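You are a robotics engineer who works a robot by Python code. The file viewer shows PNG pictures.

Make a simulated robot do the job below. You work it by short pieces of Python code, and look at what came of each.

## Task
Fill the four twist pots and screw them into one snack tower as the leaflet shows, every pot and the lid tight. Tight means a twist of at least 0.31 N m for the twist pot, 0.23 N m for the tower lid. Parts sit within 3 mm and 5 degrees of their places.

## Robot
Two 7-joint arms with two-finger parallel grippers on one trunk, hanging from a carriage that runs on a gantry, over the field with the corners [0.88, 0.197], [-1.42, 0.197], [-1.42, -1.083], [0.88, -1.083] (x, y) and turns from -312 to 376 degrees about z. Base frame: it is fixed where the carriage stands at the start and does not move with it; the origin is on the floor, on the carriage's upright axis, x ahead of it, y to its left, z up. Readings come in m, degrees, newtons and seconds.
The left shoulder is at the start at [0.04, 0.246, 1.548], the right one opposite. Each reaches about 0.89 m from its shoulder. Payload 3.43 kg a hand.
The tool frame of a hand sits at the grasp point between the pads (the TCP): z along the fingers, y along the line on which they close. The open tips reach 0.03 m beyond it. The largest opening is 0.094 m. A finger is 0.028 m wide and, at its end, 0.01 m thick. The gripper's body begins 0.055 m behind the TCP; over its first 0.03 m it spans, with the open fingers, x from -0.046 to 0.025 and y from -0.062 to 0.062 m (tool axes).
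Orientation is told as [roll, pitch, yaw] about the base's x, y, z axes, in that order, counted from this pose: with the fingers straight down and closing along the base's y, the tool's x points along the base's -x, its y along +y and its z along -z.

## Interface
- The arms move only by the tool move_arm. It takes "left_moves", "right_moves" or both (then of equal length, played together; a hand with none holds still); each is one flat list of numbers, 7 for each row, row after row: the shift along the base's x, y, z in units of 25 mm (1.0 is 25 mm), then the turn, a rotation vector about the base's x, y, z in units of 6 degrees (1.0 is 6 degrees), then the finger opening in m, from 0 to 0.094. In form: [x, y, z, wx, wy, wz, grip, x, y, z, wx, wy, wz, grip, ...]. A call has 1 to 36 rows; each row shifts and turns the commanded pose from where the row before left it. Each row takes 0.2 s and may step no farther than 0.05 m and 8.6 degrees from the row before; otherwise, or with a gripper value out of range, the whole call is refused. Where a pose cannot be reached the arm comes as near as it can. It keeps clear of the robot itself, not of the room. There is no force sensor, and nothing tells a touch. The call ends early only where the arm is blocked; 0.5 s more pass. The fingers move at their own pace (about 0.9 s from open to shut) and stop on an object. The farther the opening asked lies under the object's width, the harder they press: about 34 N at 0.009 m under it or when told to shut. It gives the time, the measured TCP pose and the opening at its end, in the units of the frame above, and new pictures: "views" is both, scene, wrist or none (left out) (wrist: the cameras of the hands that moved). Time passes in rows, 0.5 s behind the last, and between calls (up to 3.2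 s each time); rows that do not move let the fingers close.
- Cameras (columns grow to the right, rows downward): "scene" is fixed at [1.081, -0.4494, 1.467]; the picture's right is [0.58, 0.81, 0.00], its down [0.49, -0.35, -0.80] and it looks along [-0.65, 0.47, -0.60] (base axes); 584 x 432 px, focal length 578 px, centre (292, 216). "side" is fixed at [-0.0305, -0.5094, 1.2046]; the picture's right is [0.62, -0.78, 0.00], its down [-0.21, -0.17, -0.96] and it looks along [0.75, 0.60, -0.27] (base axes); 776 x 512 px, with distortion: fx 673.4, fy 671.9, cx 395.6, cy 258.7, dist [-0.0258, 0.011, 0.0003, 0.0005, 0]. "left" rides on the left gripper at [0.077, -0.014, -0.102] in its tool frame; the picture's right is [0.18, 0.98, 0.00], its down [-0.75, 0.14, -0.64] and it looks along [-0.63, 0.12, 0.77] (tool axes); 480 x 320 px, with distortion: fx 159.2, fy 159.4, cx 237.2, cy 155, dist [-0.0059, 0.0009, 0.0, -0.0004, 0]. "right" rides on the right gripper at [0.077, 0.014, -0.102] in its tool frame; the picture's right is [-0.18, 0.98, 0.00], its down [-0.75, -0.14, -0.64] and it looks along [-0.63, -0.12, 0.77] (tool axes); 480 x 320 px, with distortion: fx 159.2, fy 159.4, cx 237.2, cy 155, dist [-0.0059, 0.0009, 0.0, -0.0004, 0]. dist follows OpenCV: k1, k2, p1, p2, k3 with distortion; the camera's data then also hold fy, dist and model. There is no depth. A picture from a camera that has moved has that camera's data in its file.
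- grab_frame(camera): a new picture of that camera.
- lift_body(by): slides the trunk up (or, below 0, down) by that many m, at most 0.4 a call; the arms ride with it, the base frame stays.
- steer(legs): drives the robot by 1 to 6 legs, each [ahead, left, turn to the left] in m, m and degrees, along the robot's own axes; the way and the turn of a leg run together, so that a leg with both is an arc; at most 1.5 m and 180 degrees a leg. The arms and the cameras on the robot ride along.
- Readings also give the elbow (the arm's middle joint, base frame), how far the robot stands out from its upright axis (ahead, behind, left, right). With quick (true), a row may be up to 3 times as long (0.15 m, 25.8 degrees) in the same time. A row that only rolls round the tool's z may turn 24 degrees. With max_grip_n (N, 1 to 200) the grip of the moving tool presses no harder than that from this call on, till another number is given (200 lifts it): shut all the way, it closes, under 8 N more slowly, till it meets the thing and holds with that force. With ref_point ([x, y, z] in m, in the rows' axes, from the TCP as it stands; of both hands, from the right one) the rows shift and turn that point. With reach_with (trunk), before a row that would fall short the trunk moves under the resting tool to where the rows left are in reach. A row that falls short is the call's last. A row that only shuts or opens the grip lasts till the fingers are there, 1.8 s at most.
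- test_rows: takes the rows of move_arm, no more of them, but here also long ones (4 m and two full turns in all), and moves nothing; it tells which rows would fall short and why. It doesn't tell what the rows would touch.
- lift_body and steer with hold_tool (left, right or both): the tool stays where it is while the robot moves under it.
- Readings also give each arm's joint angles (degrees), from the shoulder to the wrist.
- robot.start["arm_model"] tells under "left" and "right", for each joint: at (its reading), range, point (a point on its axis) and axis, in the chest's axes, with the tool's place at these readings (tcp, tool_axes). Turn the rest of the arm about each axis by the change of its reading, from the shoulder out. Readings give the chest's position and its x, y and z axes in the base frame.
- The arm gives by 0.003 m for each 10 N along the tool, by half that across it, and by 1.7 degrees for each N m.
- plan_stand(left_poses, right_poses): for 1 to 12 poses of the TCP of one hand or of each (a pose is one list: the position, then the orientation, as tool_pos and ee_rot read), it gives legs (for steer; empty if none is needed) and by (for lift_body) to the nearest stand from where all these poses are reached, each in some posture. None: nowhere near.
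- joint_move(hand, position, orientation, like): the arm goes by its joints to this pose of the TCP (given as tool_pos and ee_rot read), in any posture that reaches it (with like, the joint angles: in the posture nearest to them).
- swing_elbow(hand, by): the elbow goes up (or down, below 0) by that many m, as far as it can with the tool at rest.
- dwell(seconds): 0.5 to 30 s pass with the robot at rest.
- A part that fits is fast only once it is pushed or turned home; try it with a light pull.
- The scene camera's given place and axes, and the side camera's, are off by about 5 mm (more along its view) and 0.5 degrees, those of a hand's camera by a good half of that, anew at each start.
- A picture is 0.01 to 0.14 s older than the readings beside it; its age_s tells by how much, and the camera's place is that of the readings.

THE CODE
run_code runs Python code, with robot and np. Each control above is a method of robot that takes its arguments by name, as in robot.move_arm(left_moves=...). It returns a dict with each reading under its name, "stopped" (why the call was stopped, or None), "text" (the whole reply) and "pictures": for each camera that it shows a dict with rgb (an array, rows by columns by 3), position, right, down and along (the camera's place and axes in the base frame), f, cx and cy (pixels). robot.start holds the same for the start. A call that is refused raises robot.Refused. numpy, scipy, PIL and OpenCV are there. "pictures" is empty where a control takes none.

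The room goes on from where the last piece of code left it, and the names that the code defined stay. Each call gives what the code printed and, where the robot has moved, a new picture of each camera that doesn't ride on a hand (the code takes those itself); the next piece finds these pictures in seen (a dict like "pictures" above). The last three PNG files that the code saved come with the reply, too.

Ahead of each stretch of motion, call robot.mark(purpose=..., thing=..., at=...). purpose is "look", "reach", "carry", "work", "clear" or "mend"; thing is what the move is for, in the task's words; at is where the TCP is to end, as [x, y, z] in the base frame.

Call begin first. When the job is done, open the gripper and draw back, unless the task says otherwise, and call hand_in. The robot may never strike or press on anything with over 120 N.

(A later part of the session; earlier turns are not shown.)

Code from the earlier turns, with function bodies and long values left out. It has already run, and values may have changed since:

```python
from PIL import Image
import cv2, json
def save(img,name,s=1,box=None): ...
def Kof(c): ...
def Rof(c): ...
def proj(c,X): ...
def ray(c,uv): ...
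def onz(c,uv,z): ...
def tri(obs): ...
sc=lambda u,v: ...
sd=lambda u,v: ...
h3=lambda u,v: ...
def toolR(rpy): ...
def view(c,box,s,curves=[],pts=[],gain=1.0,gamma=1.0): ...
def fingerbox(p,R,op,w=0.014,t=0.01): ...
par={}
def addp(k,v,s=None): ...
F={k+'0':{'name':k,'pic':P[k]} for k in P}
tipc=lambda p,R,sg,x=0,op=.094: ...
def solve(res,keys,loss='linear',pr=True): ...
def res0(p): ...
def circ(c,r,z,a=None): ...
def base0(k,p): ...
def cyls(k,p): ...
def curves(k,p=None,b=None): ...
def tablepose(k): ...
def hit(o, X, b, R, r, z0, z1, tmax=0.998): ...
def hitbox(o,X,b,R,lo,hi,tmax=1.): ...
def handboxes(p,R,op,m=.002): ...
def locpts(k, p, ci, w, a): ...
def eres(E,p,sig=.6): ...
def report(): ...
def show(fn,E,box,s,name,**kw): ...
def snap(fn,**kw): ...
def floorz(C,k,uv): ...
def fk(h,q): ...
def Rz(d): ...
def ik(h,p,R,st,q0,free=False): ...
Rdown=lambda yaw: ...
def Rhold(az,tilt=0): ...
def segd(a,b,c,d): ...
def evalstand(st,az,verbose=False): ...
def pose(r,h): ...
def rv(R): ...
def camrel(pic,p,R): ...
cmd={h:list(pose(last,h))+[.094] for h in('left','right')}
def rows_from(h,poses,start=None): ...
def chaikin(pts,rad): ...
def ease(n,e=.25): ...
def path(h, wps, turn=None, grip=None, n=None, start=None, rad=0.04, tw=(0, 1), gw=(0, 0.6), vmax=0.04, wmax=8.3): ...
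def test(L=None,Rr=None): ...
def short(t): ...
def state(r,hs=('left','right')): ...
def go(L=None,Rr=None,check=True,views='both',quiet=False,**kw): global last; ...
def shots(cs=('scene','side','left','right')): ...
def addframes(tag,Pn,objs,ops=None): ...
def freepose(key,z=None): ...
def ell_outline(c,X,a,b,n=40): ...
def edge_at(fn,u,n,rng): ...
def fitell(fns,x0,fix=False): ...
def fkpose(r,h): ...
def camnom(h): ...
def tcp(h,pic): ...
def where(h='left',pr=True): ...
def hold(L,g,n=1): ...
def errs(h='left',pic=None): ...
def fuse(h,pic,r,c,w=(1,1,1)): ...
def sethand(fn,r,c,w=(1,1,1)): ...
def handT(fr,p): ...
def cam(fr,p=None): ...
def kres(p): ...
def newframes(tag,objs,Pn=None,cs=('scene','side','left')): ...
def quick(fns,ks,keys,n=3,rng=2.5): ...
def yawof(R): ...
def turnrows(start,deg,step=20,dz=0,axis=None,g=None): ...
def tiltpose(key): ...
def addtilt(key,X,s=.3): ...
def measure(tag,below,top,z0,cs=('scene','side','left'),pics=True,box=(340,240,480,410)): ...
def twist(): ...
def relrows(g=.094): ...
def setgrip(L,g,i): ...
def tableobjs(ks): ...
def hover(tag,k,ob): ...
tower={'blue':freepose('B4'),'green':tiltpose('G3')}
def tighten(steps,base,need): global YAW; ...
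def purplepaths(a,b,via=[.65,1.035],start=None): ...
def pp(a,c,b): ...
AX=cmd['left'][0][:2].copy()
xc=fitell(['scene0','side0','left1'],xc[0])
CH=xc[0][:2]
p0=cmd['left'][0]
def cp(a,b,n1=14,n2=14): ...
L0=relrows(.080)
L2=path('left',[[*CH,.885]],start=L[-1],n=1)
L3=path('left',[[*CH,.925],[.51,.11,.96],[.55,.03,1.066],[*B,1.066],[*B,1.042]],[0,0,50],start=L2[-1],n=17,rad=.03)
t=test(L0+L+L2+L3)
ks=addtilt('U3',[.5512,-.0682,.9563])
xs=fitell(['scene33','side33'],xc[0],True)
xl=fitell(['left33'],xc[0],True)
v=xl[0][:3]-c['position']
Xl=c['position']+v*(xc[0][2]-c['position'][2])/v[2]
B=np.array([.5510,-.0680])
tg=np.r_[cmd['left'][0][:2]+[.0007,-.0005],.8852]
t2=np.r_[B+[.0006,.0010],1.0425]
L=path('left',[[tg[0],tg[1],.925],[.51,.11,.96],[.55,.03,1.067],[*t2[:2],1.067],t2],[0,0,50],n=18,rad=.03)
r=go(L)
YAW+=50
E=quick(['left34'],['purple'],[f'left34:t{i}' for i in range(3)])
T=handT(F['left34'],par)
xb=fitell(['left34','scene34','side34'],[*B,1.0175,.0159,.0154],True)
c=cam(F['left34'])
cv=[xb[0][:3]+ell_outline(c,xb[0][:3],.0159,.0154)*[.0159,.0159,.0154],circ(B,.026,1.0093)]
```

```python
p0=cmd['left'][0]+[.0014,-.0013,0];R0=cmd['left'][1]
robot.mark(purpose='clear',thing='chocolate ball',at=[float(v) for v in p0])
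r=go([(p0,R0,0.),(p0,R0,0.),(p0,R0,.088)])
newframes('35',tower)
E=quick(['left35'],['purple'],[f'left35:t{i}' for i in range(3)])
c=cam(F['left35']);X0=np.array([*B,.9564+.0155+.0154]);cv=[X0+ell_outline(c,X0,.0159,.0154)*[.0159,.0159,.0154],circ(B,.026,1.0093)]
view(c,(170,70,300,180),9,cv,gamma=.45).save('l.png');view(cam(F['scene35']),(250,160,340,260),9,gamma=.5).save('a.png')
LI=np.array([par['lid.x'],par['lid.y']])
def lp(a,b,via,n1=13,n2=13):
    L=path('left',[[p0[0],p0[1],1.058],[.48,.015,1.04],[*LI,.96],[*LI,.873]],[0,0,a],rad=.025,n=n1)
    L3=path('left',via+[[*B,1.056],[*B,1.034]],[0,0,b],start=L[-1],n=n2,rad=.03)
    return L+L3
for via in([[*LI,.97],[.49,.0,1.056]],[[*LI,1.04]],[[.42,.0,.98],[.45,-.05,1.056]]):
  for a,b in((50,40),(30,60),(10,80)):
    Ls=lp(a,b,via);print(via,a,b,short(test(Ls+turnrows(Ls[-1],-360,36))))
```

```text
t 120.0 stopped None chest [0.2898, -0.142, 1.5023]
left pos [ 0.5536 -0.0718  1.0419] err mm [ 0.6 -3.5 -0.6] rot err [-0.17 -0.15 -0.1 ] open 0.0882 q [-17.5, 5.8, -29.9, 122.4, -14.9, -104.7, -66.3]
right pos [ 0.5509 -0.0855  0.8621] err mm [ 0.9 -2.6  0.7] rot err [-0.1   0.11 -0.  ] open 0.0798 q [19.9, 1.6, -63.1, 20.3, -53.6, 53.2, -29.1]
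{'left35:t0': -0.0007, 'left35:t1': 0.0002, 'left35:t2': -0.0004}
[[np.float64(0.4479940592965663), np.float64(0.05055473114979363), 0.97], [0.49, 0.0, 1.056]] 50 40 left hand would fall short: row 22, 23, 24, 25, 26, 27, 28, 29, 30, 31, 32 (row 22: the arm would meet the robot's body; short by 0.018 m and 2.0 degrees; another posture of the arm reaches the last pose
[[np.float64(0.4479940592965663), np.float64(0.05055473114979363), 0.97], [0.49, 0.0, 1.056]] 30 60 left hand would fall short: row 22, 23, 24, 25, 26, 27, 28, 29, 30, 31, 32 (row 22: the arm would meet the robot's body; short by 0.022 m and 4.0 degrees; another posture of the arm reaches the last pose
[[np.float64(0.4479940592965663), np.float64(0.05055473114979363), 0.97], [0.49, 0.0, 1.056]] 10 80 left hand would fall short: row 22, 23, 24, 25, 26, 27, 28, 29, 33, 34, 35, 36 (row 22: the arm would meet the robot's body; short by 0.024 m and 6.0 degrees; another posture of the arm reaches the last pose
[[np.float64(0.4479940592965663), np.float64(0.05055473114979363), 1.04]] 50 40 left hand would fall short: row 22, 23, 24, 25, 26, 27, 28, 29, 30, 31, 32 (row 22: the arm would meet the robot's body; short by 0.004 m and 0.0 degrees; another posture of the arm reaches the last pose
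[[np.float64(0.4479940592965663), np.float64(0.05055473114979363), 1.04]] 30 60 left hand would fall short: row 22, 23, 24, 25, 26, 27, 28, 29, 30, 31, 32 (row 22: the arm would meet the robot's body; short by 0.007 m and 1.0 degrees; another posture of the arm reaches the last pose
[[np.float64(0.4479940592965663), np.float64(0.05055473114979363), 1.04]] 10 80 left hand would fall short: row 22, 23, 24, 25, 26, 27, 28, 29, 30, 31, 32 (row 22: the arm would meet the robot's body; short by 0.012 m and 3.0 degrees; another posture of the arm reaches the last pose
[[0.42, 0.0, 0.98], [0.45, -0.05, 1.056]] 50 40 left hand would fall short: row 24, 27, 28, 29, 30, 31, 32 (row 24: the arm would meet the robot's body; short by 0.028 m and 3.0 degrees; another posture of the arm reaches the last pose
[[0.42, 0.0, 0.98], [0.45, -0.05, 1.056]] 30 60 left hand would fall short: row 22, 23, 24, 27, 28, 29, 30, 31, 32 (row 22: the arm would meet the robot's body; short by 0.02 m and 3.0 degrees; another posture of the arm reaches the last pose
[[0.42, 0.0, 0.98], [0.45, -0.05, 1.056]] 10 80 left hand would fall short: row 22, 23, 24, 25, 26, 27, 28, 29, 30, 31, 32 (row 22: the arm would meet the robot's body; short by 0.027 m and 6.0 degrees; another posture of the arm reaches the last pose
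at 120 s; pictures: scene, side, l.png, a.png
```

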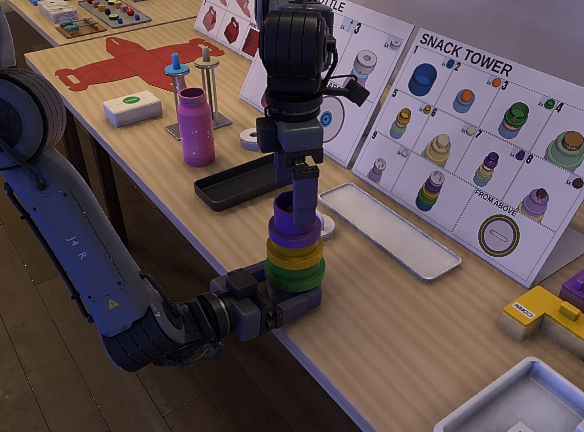

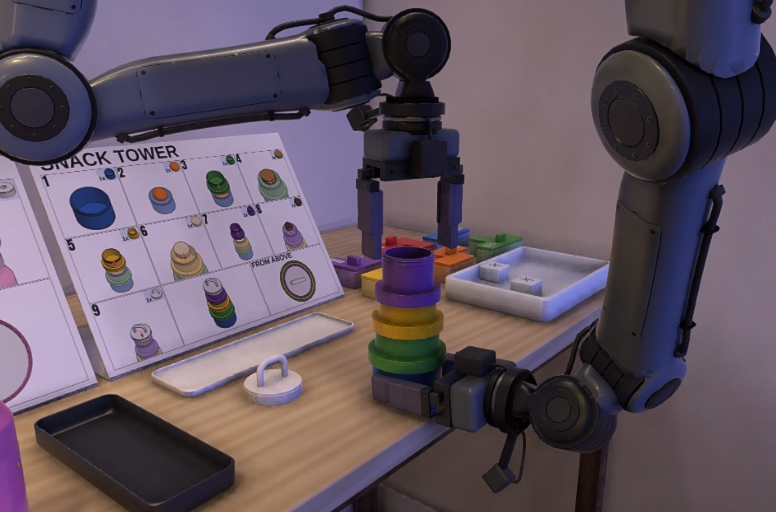

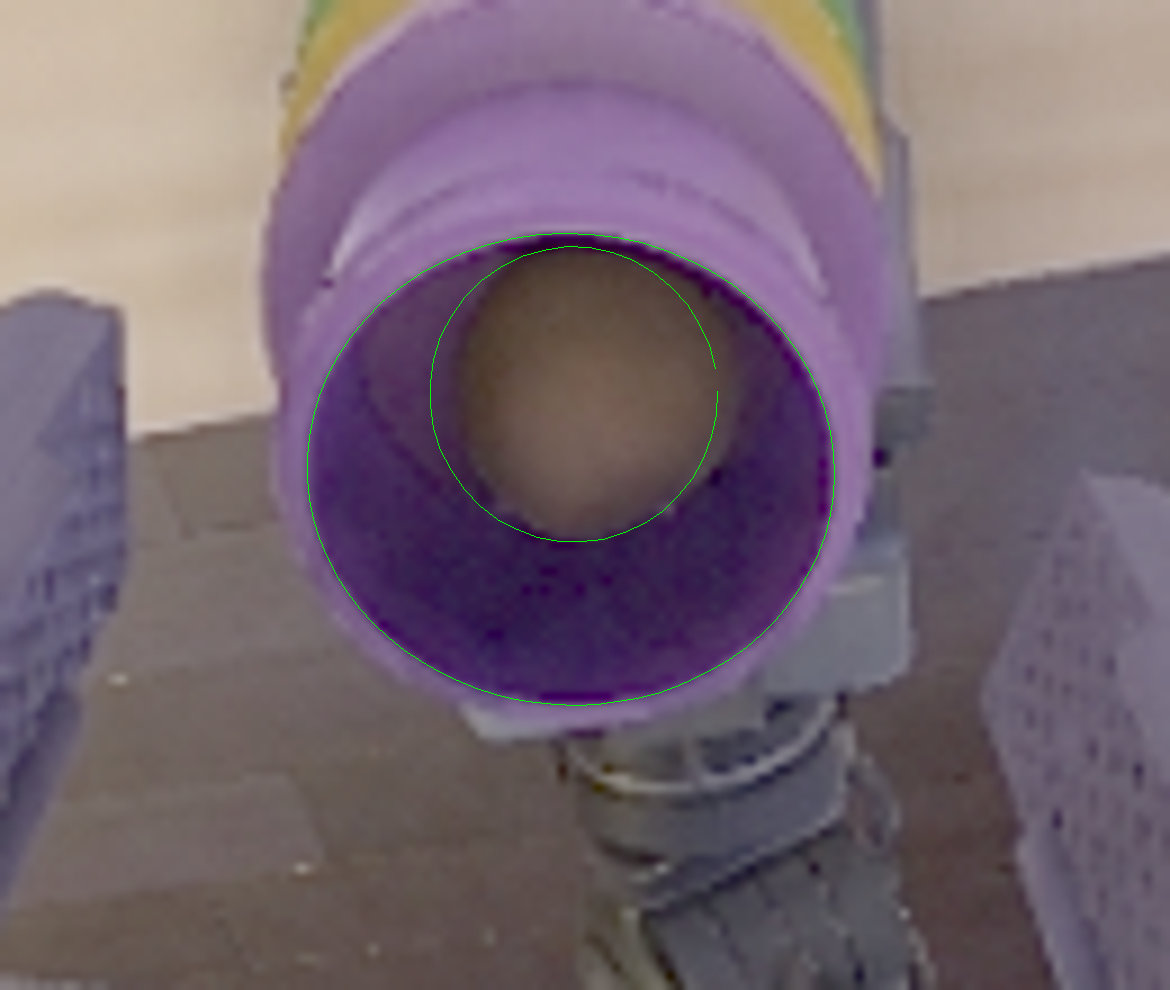

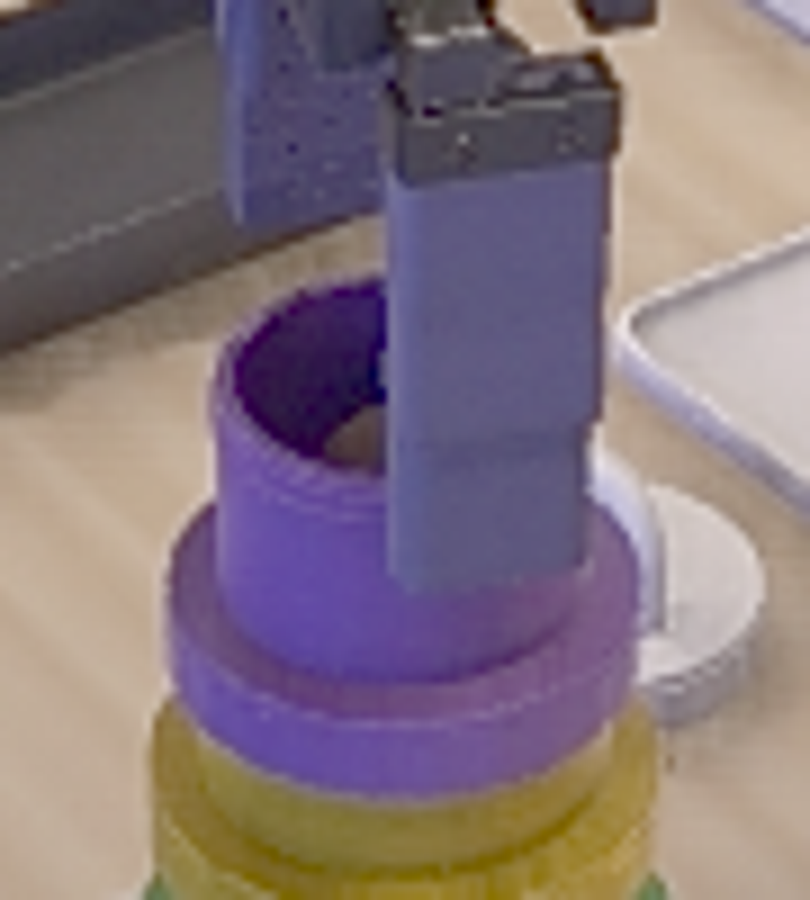

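```python
st=(.2898,-.142,0,1.5023)
def family(p,yaw,q0,N=60,sg=1):
    Rb=np.eye(3);c=np.array([st[0],st[1],st[3]]);pl=np.array(p)-c;Rl=Rdown(yaw);q=np.array(q0,float);out=[];prev=None
    for k in range(N):
        for it in range(25 if k==0 else 5):
            P_,R_,pts,axs=fk('left',q);e=np.r_[pl-P_,cv2.Rodrigues(Rl@R_.T)[0].ravel()];J=np.vstack([np.cross(axs,P_-pts).T,axs.T])
            dq=np.linalg.pinv(J)@e;q+=np.degrees(dq/max(1,abs(dq).max()/.2))
        nv=np.linalg.svd(J)[2][-1]
        nv=nv*np.sign(nv@prev) if prev is not None else nv*sg*np.sign(nv[2])
        prev=nv;out.append((q.copy(),pts[3]+c));q+=nv*4
    return out
for nm,p,yaw,q0 in(('tower 1.03',[*B,1.03],-40,[66.7,20.3,-114,112.7,-67.9,-32.4,141]),):
    for sg in(1,-1):
        for q,e in family(p,yaw,q0,22,sg)[::3]: print(nm,q.round(),e,'yaw range',round(yaw-q[6]-172),round(yaw-q[6]+172))
for q,e in family([*LI,.925],-70,[-30,15,-20,112,-29,-70,-20],70,-1)[::5]: print('lid',q.round(),e)
```

```text
tower 1.03 [  70.   20. -112.  117.  -72.  -30.  146.] [0.633  0.1948 1.3773] yaw range -358 -14
tower 1.03 [  63.   22. -105.  116.  -78.  -33.  144.] [0.6166 0.2055 1.35  ] yaw range -356 -12
tower 1.03 [ 57.  24. -97. 116. -84. -36. 142.] [0.5985 0.2121 1.3236] yaw range -354 -10
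tower 1.03 [ 51.  24. -90. 115. -90. -39. 141.] [0.5789 0.2147 1.2985] yaw range -353 -9
tower 1.03 [ 44.  24. -83. 114. -97. -43. 140.] [0.5582 0.2132 1.2749] yaw range -352 -8
tower 1.03 [  38.   23.  -75.  113. -103.  -46.  139.] [0.5368 0.2078 1.2529] yaw range -351 -7
tower 1.03 [  33.   21.  -68.  112. -110.  -50.  139.] [0.5152 0.1983 1.233 ] yaw range -351 -7
tower 1.03 [  27.   18.  -62.  111. -117.  -53.  140.] [0.494  0.185  1.2155] yaw range -352 -8
tower 1.03 [  70.   20. -112.  117.  -72.  -30.  146.] [0.633  0.1948 1.3773] yaw range -358 -14
tower 1.03 [  76.   17. -119.  118.  -66.  -27.  148.] [0.6471 0.1799 1.4054] yaw range -360 -16
tower 1.03 [  81.   14. -125.  118.  -60.  -25.  151.] [0.6583 0.1606 1.4338] yaw range -363 -19
tower 1.03 [  87.   10. -132.  119.  -53.  -22.  153.] [0.666  0.1373 1.4617] yaw range -365 -21
tower 1.03 [  92.    5. -137.  120.  -46.  -20.  156.] [0.6697 0.1101 1.4883] yaw range -368 -24
tower 1.03 [  96.   -1. -143.  120.  -39.  -18.  160.] [0.669  0.0797 1.5128] yaw range -372 -28
tower 1.03 [ 100.   -7. -148.  121.  -32.  -16.  163.] [0.6636 0.0468 1.5344] yaw range -375 -31
tower 1.03 [ 104.  -13. -152.  121.  -25.  -15.  166.] [0.6535 0.0123 1.5524] yaw range -378 -34
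lid [-37.  23. -18. 119. -25. -75. -17.] [0.1632 0.2299 1.2336]
lid [-34.  28. -21. 118. -36. -74.  -2.] [0.1855 0.2515 1.2316]
lid [-28.  33. -25. 117. -46. -72.  13.] [0.2159 0.2756 1.2314]
lid [-21.  38. -34. 117. -52. -69.  27.] [0.2545 0.3009 1.235 ]
lid [-12.  44. -45. 117. -54. -66.  39.] [0.2978 0.3224 1.2432]
lid [ -1.  48. -58. 117. -55. -63.  49.] [0.341  0.3368 1.2543]
lid [ 10.  50. -72. 117. -53. -60.  56.] [0.3821 0.3441 1.2668]
lid [ 22.  50. -86. 117. -51. -57.  63.] [0.4219 0.3451 1.2804]
lid [  34.   49. -100.  117.  -49.  -54.   70.] [0.4616 0.3398 1.2953]
lid [  45.   46. -114.  117.  -45.  -51.   77.] [0.5026 0.3271 1.312 ]
lid [  55.   40. -127.  118.  -41.  -49.   84.] [0.5452 0.3044 1.3311]
lid [  64.   32. -140.  118.  -36.  -46.   92.] [0.5871 0.2686 1.3522]
lid [  71.   22. -151.  119.  -29.  -43.  101.] [0.6233 0.2185 1.3737]
lid [  76.   11. -161.  119.  -22.  -41.  110.] [0.6478 0.1559 1.393 ]
at 120 s; pictures: none, as the robot has not moved
```

```python
def lp(a,b,z,n1=9,n2=9,step=23):
    L=path('left',[[p0[0],p0[1],1.058],[.49,.015,1.03],[*LI,.95],[*LI,.872]],[0,0,a],rad=.025,n=n1,tw=(.3,1))
    L3=path('left',[[*LI,.93],[.52,.02,1.052],[*B,1.052],[*B,z]],[0,0,b],start=L[-1],n=n2,rad=.03)
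    return L+L3+turnrows(L3[-1],-372,step,dz=-.004)
for z in(1.032,1.026,1.02):
  for a,b in((130,130),(160,100)):
    print(z,a,b,short(test(lp(a,b,z))))
```

```text
1.032 130 130 left hand would fall short: row 27, 28, 29, 30, 31, 32, 33, 34, 35 (row 27: the arm would meet the robot's body; short by 0.0 m and 15.0 degrees; another posture of the arm reaches the last pose
1.032 160 100 left hand would fall short: row 27, 28, 29, 30, 31, 32, 33, 34, 35 (row 27: the arm would meet the robot's body; short by 0.0 m and 21.0 degrees; another posture of the arm reaches the last pose
1.026 130 130 left hand would fall short: row 27, 28, 29, 30, 31, 32, 33, 34, 35 (row 27: the arm would meet the robot's body; short by 0.001 m and 7.0 degrees; another posture of the arm reaches the last pose
1.026 160 100 left hand would fall short: row 27, 28, 29, 30, 31, 32, 33, 34, 35 (row 27: the arm would meet the robot's body; short by 0.001 m and 9.0 degrees; another posture of the arm reaches the last pose
1.02 130 130 every row is in reach
1.02 160 100 left hand would fall short: row 28, 29, 30, 31, 32, 33, 34, 35 (row 28: the arm would meet the robot's body; short by 0.0 m and 14.0 degrees; another posture of the arm reaches the last pose
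at 120 s; pictures: scene, side
```

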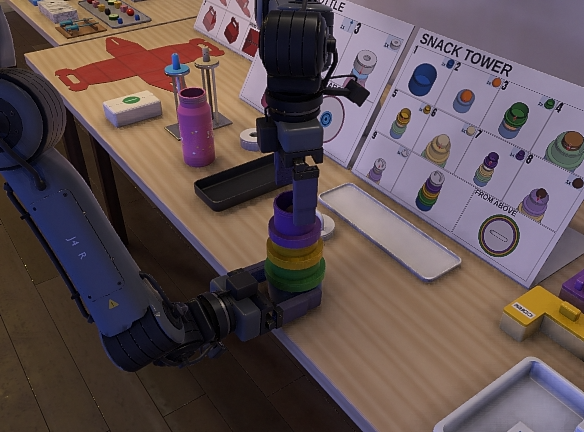

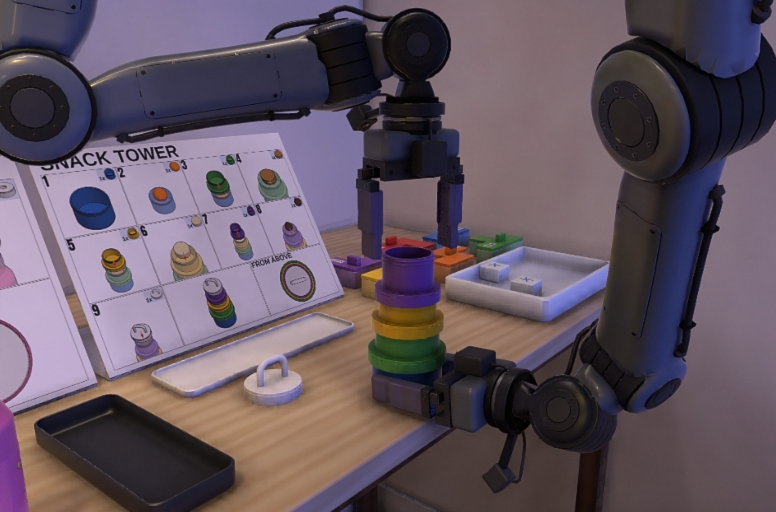

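```python
L=path('left',[[p0[0],p0[1],1.058],[.49,.015,1.04],[*LI,.97],[*LI,.91]],[0,0,50],rad=.025,n=14,tw=(.3,1))
print([np.round(p,3) for p,R,g in L])
robot.mark(purpose='reach',thing='tower lid',at=[float(LI[0]),float(LI[1]),.91])
r=go(L);YAW+=50;print(r['left_elbow'])
r=robot.swing_elbow(hand='left',by=float(1.305-r['left_elbow'][2]));last=r;print(r['stopped'],r['left_elbow']);state(r);errs()
d,e=hover('36','lid',{**tower,**tableobjs(['lid'])})
for b in(40,44,48,52):
    L2=path('left',[[*LI,.8725]],n=1)
    L3=path('left',[[*LI,.95],[.48,.02,1.056],[*B,1.056],[*B,1.034]],[0,0,b],start=L2[-1],n=14,rad=.03)
    print(YAW+b,short(test(L2+L3+turnrows(L3[-1],-330,22,dz=-.004)+turnrows(turnrows(L3[-1],-330,22,dz=-.004)[-1],-36,6))))
```

```text
[array([ 0.553, -0.068,  1.049]), array([ 0.547, -0.061,  1.055]), array([ 0.535, -0.045,  1.053]), array([ 0.522, -0.027,  1.049]), array([ 0.508, -0.009,  1.045]), array([0.495, 0.008, 1.039]), array([0.482, 0.021, 1.026]), array([0.471, 0.031, 1.009]), array([0.461, 0.04 , 0.991]), array([0.452, 0.047, 0.972]), array([0.448, 0.05 , 0.949]), array([0.448, 0.051, 0.93 ]), array([0.448, 0.051, 0.917]), array([0.448, 0.051, 0.91 ])]
t 123.3 stopped None chest [0.2898, -0.142, 1.5023]
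left pos [0.446  0.0491 0.9087] err mm [-2.  -1.5 -1.3] rot err [ 0. -0. -0.] open 0.0882 q [-40.8, 15.1, -18.8, 116.2, 5.0, -73.0, -41.8]
right pos [ 0.5509 -0.0856  0.8621] err mm [ 0.9 -2.7  0.7] rot err [-0.1  0.1 -0. ] open 0.0798 q [19.9, 1.6, -63.1, 20.3, -53.6, 53.2, -29.1]
[0.1355, 0.181, 1.2321]
None [0.4121, 0.344, 1.2762]
left pos [0.4461 0.0493 0.9088] err mm [-1.9 -1.3 -1.2] rot err [ 0.05 -0.09 -0.  ] open 0.0882 q [19.0, 49.9, -84.4, 114.3, -46.3, -57.1, 66.4]
right pos [ 0.5509 -0.0854  0.8621] err mm [ 0.9 -2.5  0.7] rot err [-0.1  0.1 -0.1] open 0.0798 q [19.8, 1.6, -62.7, 20.4, -54.0, 52.9, -29.4]
left
   read/cam/fk - cmd
   [-1.89 -1.25 -1.2   0.05 -0.09 -0.  ]
   [-2.04 -0.15 -2.24  0.12 -0.1  -0.05]
   [-1.87 -0.14 -1.39  0.1  -0.12 -0.03]
{'lid.x': 0.4483, 'lid.y': 0.051}
{'left36:t0': -0.0005, 'left36:t1': -0.0001, 'left36:t2': 0.0001}
in tool [-0.0001  0.0022  0.0692] hand-cmd [-0.0018 -0.0006 -0.0011] needed shift [0.0021 0.0011]
-21 left hand would fall short: row 35, 36 (row 35: joint 3, 7 at its end (1 is at the shoulder); short by 0.001 m and 6.0 degrees; another posture of the arm reaches the last pose
-17 left hand would fall short: row 36 (row 36: joint 3, 7 at its end (1 is at the shoulder); short by 0.002 m and 7.0 degrees; another posture of the arm reaches the last pose
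-13 left hand would fall short: row 36 (row 36: joint 3, 7 at its end (1 is at the shoulder); short by 0.002 m and 3.0 degrees; another posture of the arm reaches the last pose
-9 left hand would fall short: row 17, 18, 19, 20, 21, 22, 23, 24, 25 (row 17: the arm would meet the robot's body; short by 0.0 m and 19.0 degrees; another posture of the arm reaches the last pose
at 126 s; pictures: scene, side, l.png
```

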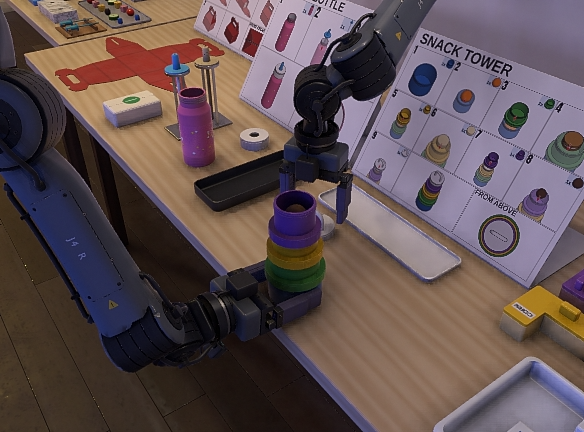

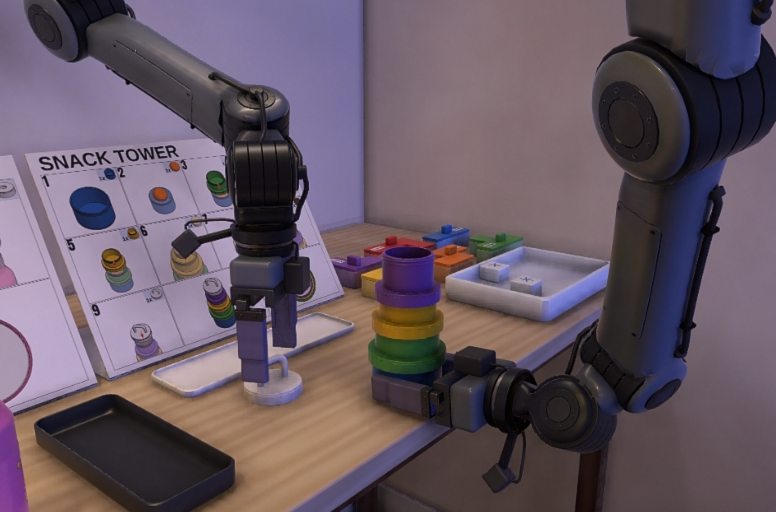

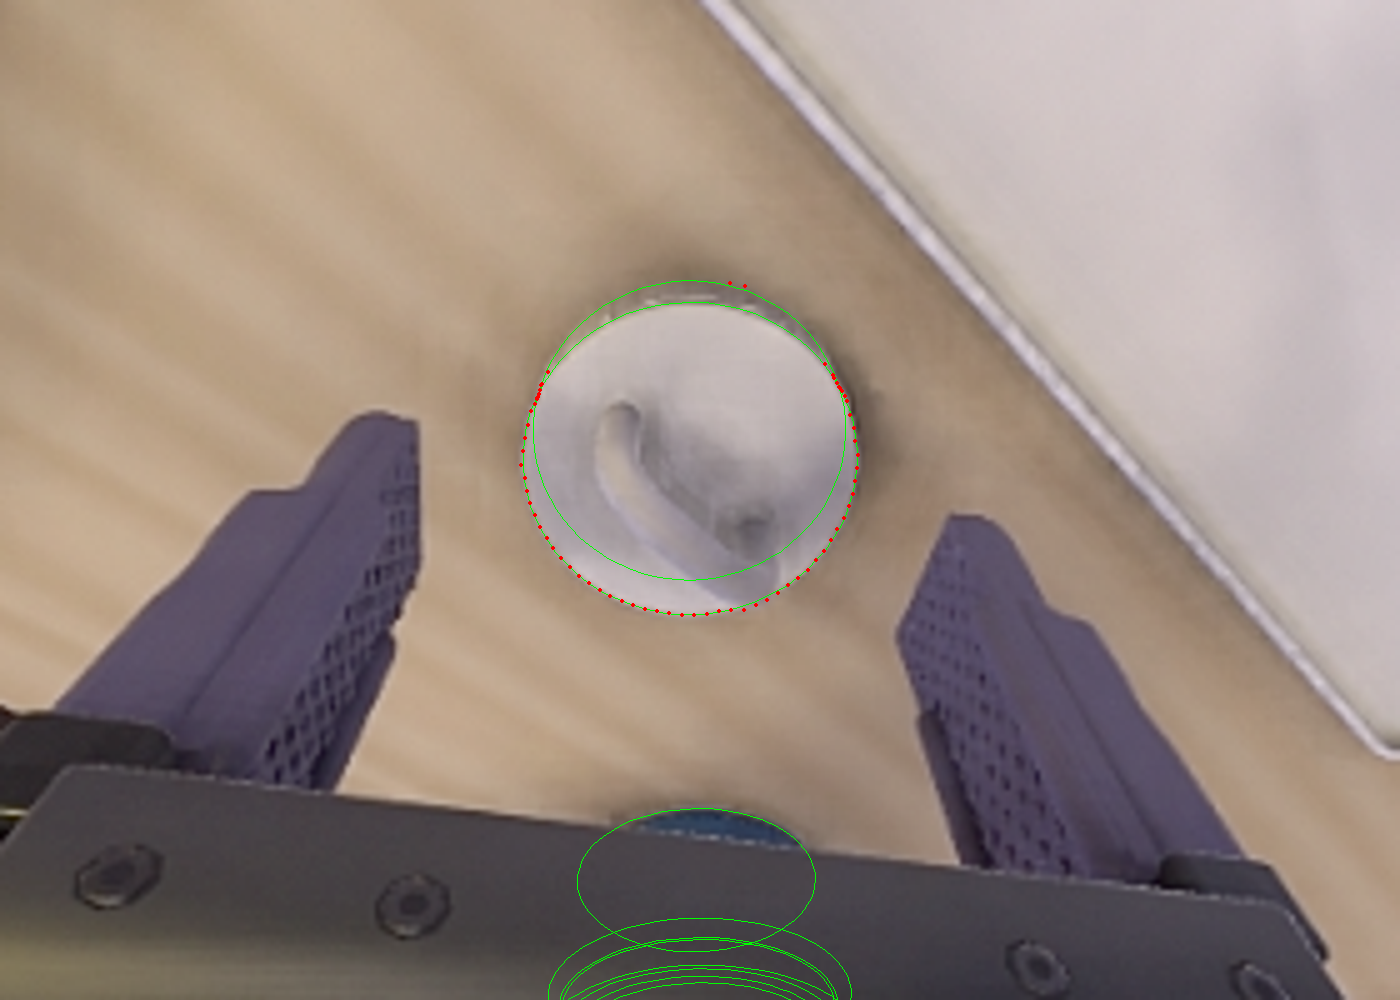

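```python
tg=np.r_[cmd['left'][0][:2]+d,.8735]
robot.mark(purpose='reach',thing='tower lid',at=[float(v) for v in tg])
r=go(hold(hold(path('left',[tg],n=4),cmd['left'][2]),0.0),max_grip_n=13);errs()
assert .063<r['left_opening']<.070
t2=np.r_[B+[.001,.0008],1.048]
L=path('left',[[tg[0],tg[1],.96],[.475,.022,1.064],[*t2[:2],1.064],t2],[0,0,45],rad=.03,n=16)
L3=path('left',[t2-[0,0,.014]],start=L[-1],n=1);L4=turnrows(L3[-1],-360,20,dz=-.004)
t=test(L+L3+L4);print(t);print([np.round(p,3) for p,R,g in L])
assert 'every row' in t
robot.mark(purpose='carry',thing='tower lid',at=[float(v) for v in t2])
r=go(L);YAW+=45;errs();twist();print(r['left_elbow'])
X=measure('37',tower,'lid',1.0145,box=(340,150,480,350))
E=quick(['scene37','side37'],['purple'],['U3.x','U3.y','U3.z'])
```

```text
t 128.9 stopped None chest [0.2898, -0.142, 1.5019]
left pos [0.4499 0.051  0.8725] err mm [-0.2 -0.6 -1. ] rot err [ 0.23 -0.21 -0.1 ] open 0.0661 q [18.5, 47.8, -86.8, 107.3, -37.5, -54.3, 58.7]
right pos [ 0.5509 -0.0855  0.8621] err mm [ 0.9 -2.6  0.7] rot err [-0.1   0.11 -0.  ] open 0.0798 q [19.8, 1.6, -62.7, 20.4, -54.0, 52.9, -29.4]
left
   read/cam/fk - cmd
   [-0.17 -0.65 -1.    0.23 -0.21 -0.1 ]
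   [-0.48 -1.13 -0.56  0.01 -0.06 -0.05]
   [-1.07 -0.42 -0.95  0.04 -0.06 -0.01]
every row is in reach
[array([0.45 , 0.052, 0.88 ]), array([0.45 , 0.052, 0.893]), array([0.45 , 0.052, 0.912]), array([0.45 , 0.052, 0.936]), array([0.452, 0.05 , 0.96 ]), array([0.456, 0.045, 0.983]), array([0.461, 0.039, 1.006]), array([0.467, 0.032, 1.029]), array([0.474, 0.024, 1.05 ]), array([0.487, 0.008, 1.063]), array([ 0.503, -0.01 ,  1.064]), array([ 0.518, -0.028,  1.064]), array([ 0.534, -0.047,  1.064]), array([ 0.546, -0.061,  1.062]), array([ 0.552, -0.067,  1.055]), array([ 0.552, -0.067,  1.048])]
t 132.6 stopped None chest [0.2898, -0.1421, 1.5025]
left pos [ 0.5508 -0.0671  1.0462] err mm [-1.2  0.1 -1.8] rot err [-0.08 -0.29 -0.  ] open 0.066 q [72.0, 20.4, -112.0, 119.7, -73.2, -28.7, 172.4]
right pos [ 0.5511 -0.0857  0.8621] err mm [ 1.1 -2.8  0.7] rot err [-0.1  0.1 -0. ] open 0.0798 q [20.0, 1.4, -63.2, 19.8, -53.7, 53.5, -29.2]
left
   read/cam/fk - cmd
   [-1.2   0.1  -1.8  -0.08 -0.29 -0.  ]
   [-1.71 -0.14 -2.97 -0.13 -0.08 -0.01]
   [-1.18  0.27 -3.   -0.1  -0.17 -0.02]
yaw lag left [-0.   -0.01 -0.02] mean -0.01  right [-0.004  0.149  0.041] q7 172.4 open 0.066 0.0798
[0.6404, 0.195, 1.3905]
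{'M37.x': 0.551, 'M37.y': -0.0666, 'M37.z': 1.0123, 'M37.a': -0.0007, 'M37.b': 0.0004}
{'left37:t0': -0.0003, 'left37:t1': 0.0004, 'left37:t2': -0.0007}
in tool [-0.0001  0.0004  0.0334] hand-cmd [-0.0012  0.0004 -0.0023] base-cmd [-0.001   0.0006 -0.0357]
{'U3.x': 0.5513, 'U3.y': -0.0681, 'U3.z': 0.9565}
at 133 s; pictures: scene, side, a.png, l.png
```

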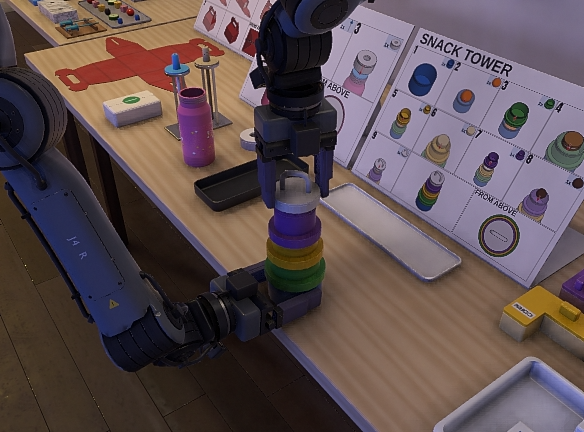

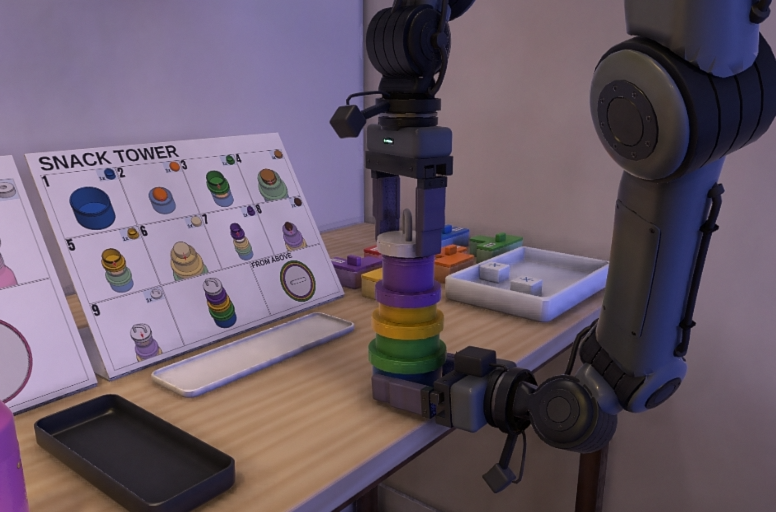

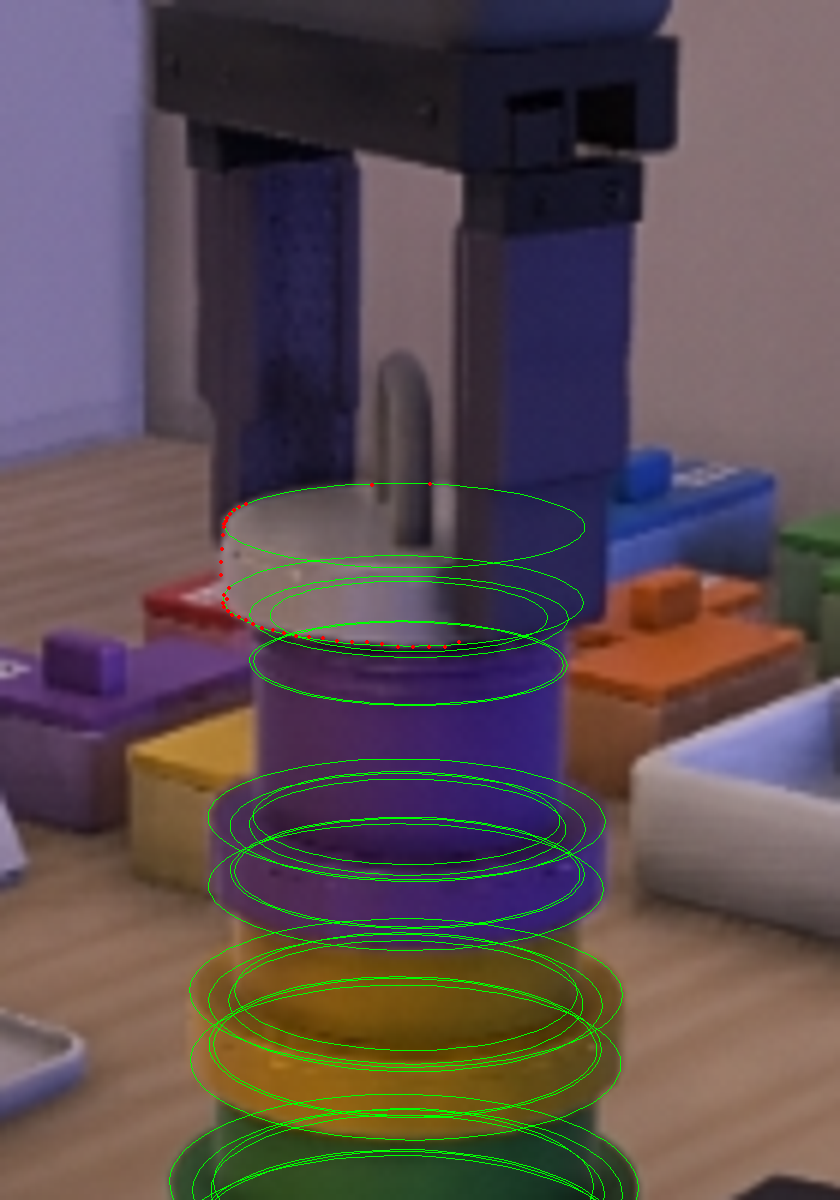

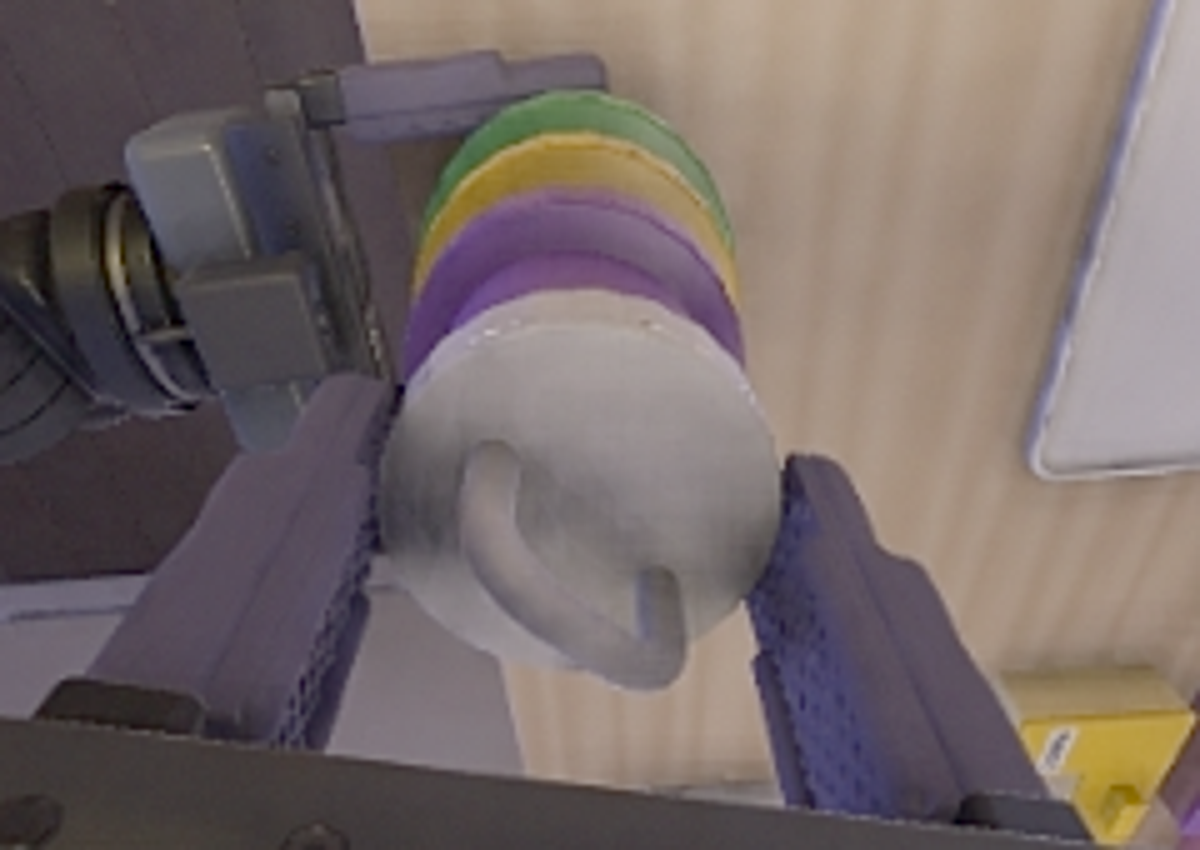

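```python
p0=cmd['left'][0];R0=cmd['left'][1];s=np.array([.0002,-.0013,0])
robot.mark(purpose='carry',thing='tower lid',at=[.551,-.068,1.035])
r=go([(p0+s,R0,0.)]+path('left',[p0+s+[0,0,-.0118]],start=(p0+s,R0,0.),n=5),quiet=True);t0=twist()
X=measure('38',tower,'lid',1.0015,pics=False)
assert X[2]<1.0032
robot.mark(purpose='work',thing='tower lid',at=[.551,-.068,1.031])
AX=cmd['left'][0][:2].copy()
r=go(turnrows(cmd['left'],-330,15,dz=-.0038,axis=AX));YAW-=330
t=twist();print(r['left_elbow'])
X=measure('39',tower,'lid',.998,box=(340,150,480,350))
```

```text
yaw lag left [-0.   -0.02 -0.05] mean -0.02  right [0.095 0.159 0.104] q7 170.4 open 0.0661 0.0798
{'M38.x': 0.5524, 'M38.y': -0.0687, 'M38.z': 1.0044, 'M38.a': 0.0023, 'M38.b': 0.0026}
{'left38:t0': 0.0003, 'left38:t1': -0.0002, 'left38:t2': 0.0005}
in tool [0.     0.0005 0.0317] hand-cmd [-0.     -0.0006 -0.0001] base-cmd [ 0.0002 -0.0002 -0.0318]
Traceback (most recent call last):
  File "code64", line 6, in <module>
    assert X[2]<1.0032
           ^^^^^^^^^^^
AssertionError
at 134 s; pictures: scene, side
```

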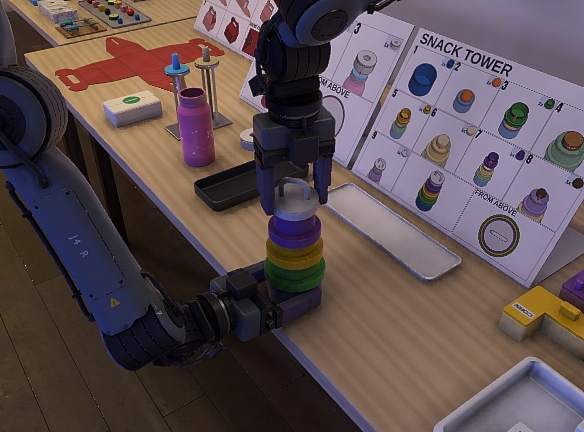

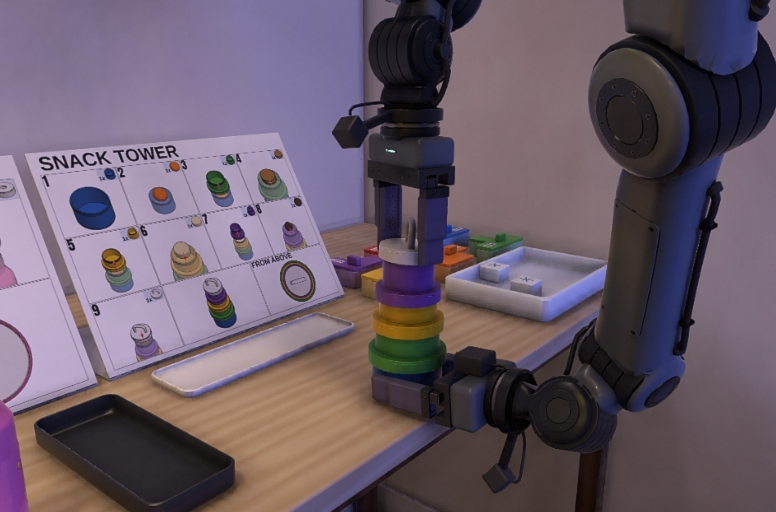

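```python
errs();errs('right')
E=quick(['scene38','side38'],['purple'],['U3.x','U3.y','U3.z'])
ks=addtilt('M38',[.5524,-.0687,1.0044],3)
E=quick(['scene38','side38'],['lid'],ks)
a=view(cam(F['side37']),(365,195,455,305),9,gamma=.7);b=view(cam(F['side38']),(365,195,455,305),9,gamma=.7)
im=Image.new('RGB',(a.width*2,a.height));im.paste(a,(0,0));im.paste(b,(a.width,0));im.save('a.png')
a=view(cam(F['scene37']),(255,160,335,255),9,gamma=.7);b=view(cam(F['scene38']),(255,160,335,255),9,gamma=.7)
im=Image.new('RGB',(a.width*2,a.height));im.paste(a,(0,0));im.paste(b,(a.width,0));im.save('b.png')
a=view(cam(F['left37']),(180,40,300,180),6,gamma=.7);b=view(cam(F['left38']),(180,40,300,180),6,gamma=.7)
im=Image.new('RGB',(a.width*2,a.height));im.paste(a,(0,0));im.paste(b,(a.width,0));im.save('l.png')
```

```text
left
   read/cam/fk - cmd
   [-0.4  -0.3  -1.   -0.18 -0.26 -0.  ]
   [-0.68 -1.   -0.84 -0.17 -0.1  -0.02]
   [-0.33 -1.03 -1.31 -0.11 -0.2  -0.05]
right
   read/cam/fk - cmd
   [ 0.8  -2.67  0.77  0.    0.12  0.09]
   [ 2.02 -1.66 -0.04 -0.17  0.1   0.16]
   [ 1.29 -3.95 -0.36 -0.11  0.17  0.1 ]
{'U3.x': 0.5513, 'U3.y': -0.0685, 'U3.z': 0.9566}
{'M38.x': 0.5511, 'M38.y': -0.0687, 'M38.z': 1.0036, 'M38.a': 0.0406, 'M38.b': 0.0565}
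at 134 s; pictures: a.png, b.png, l.png
```

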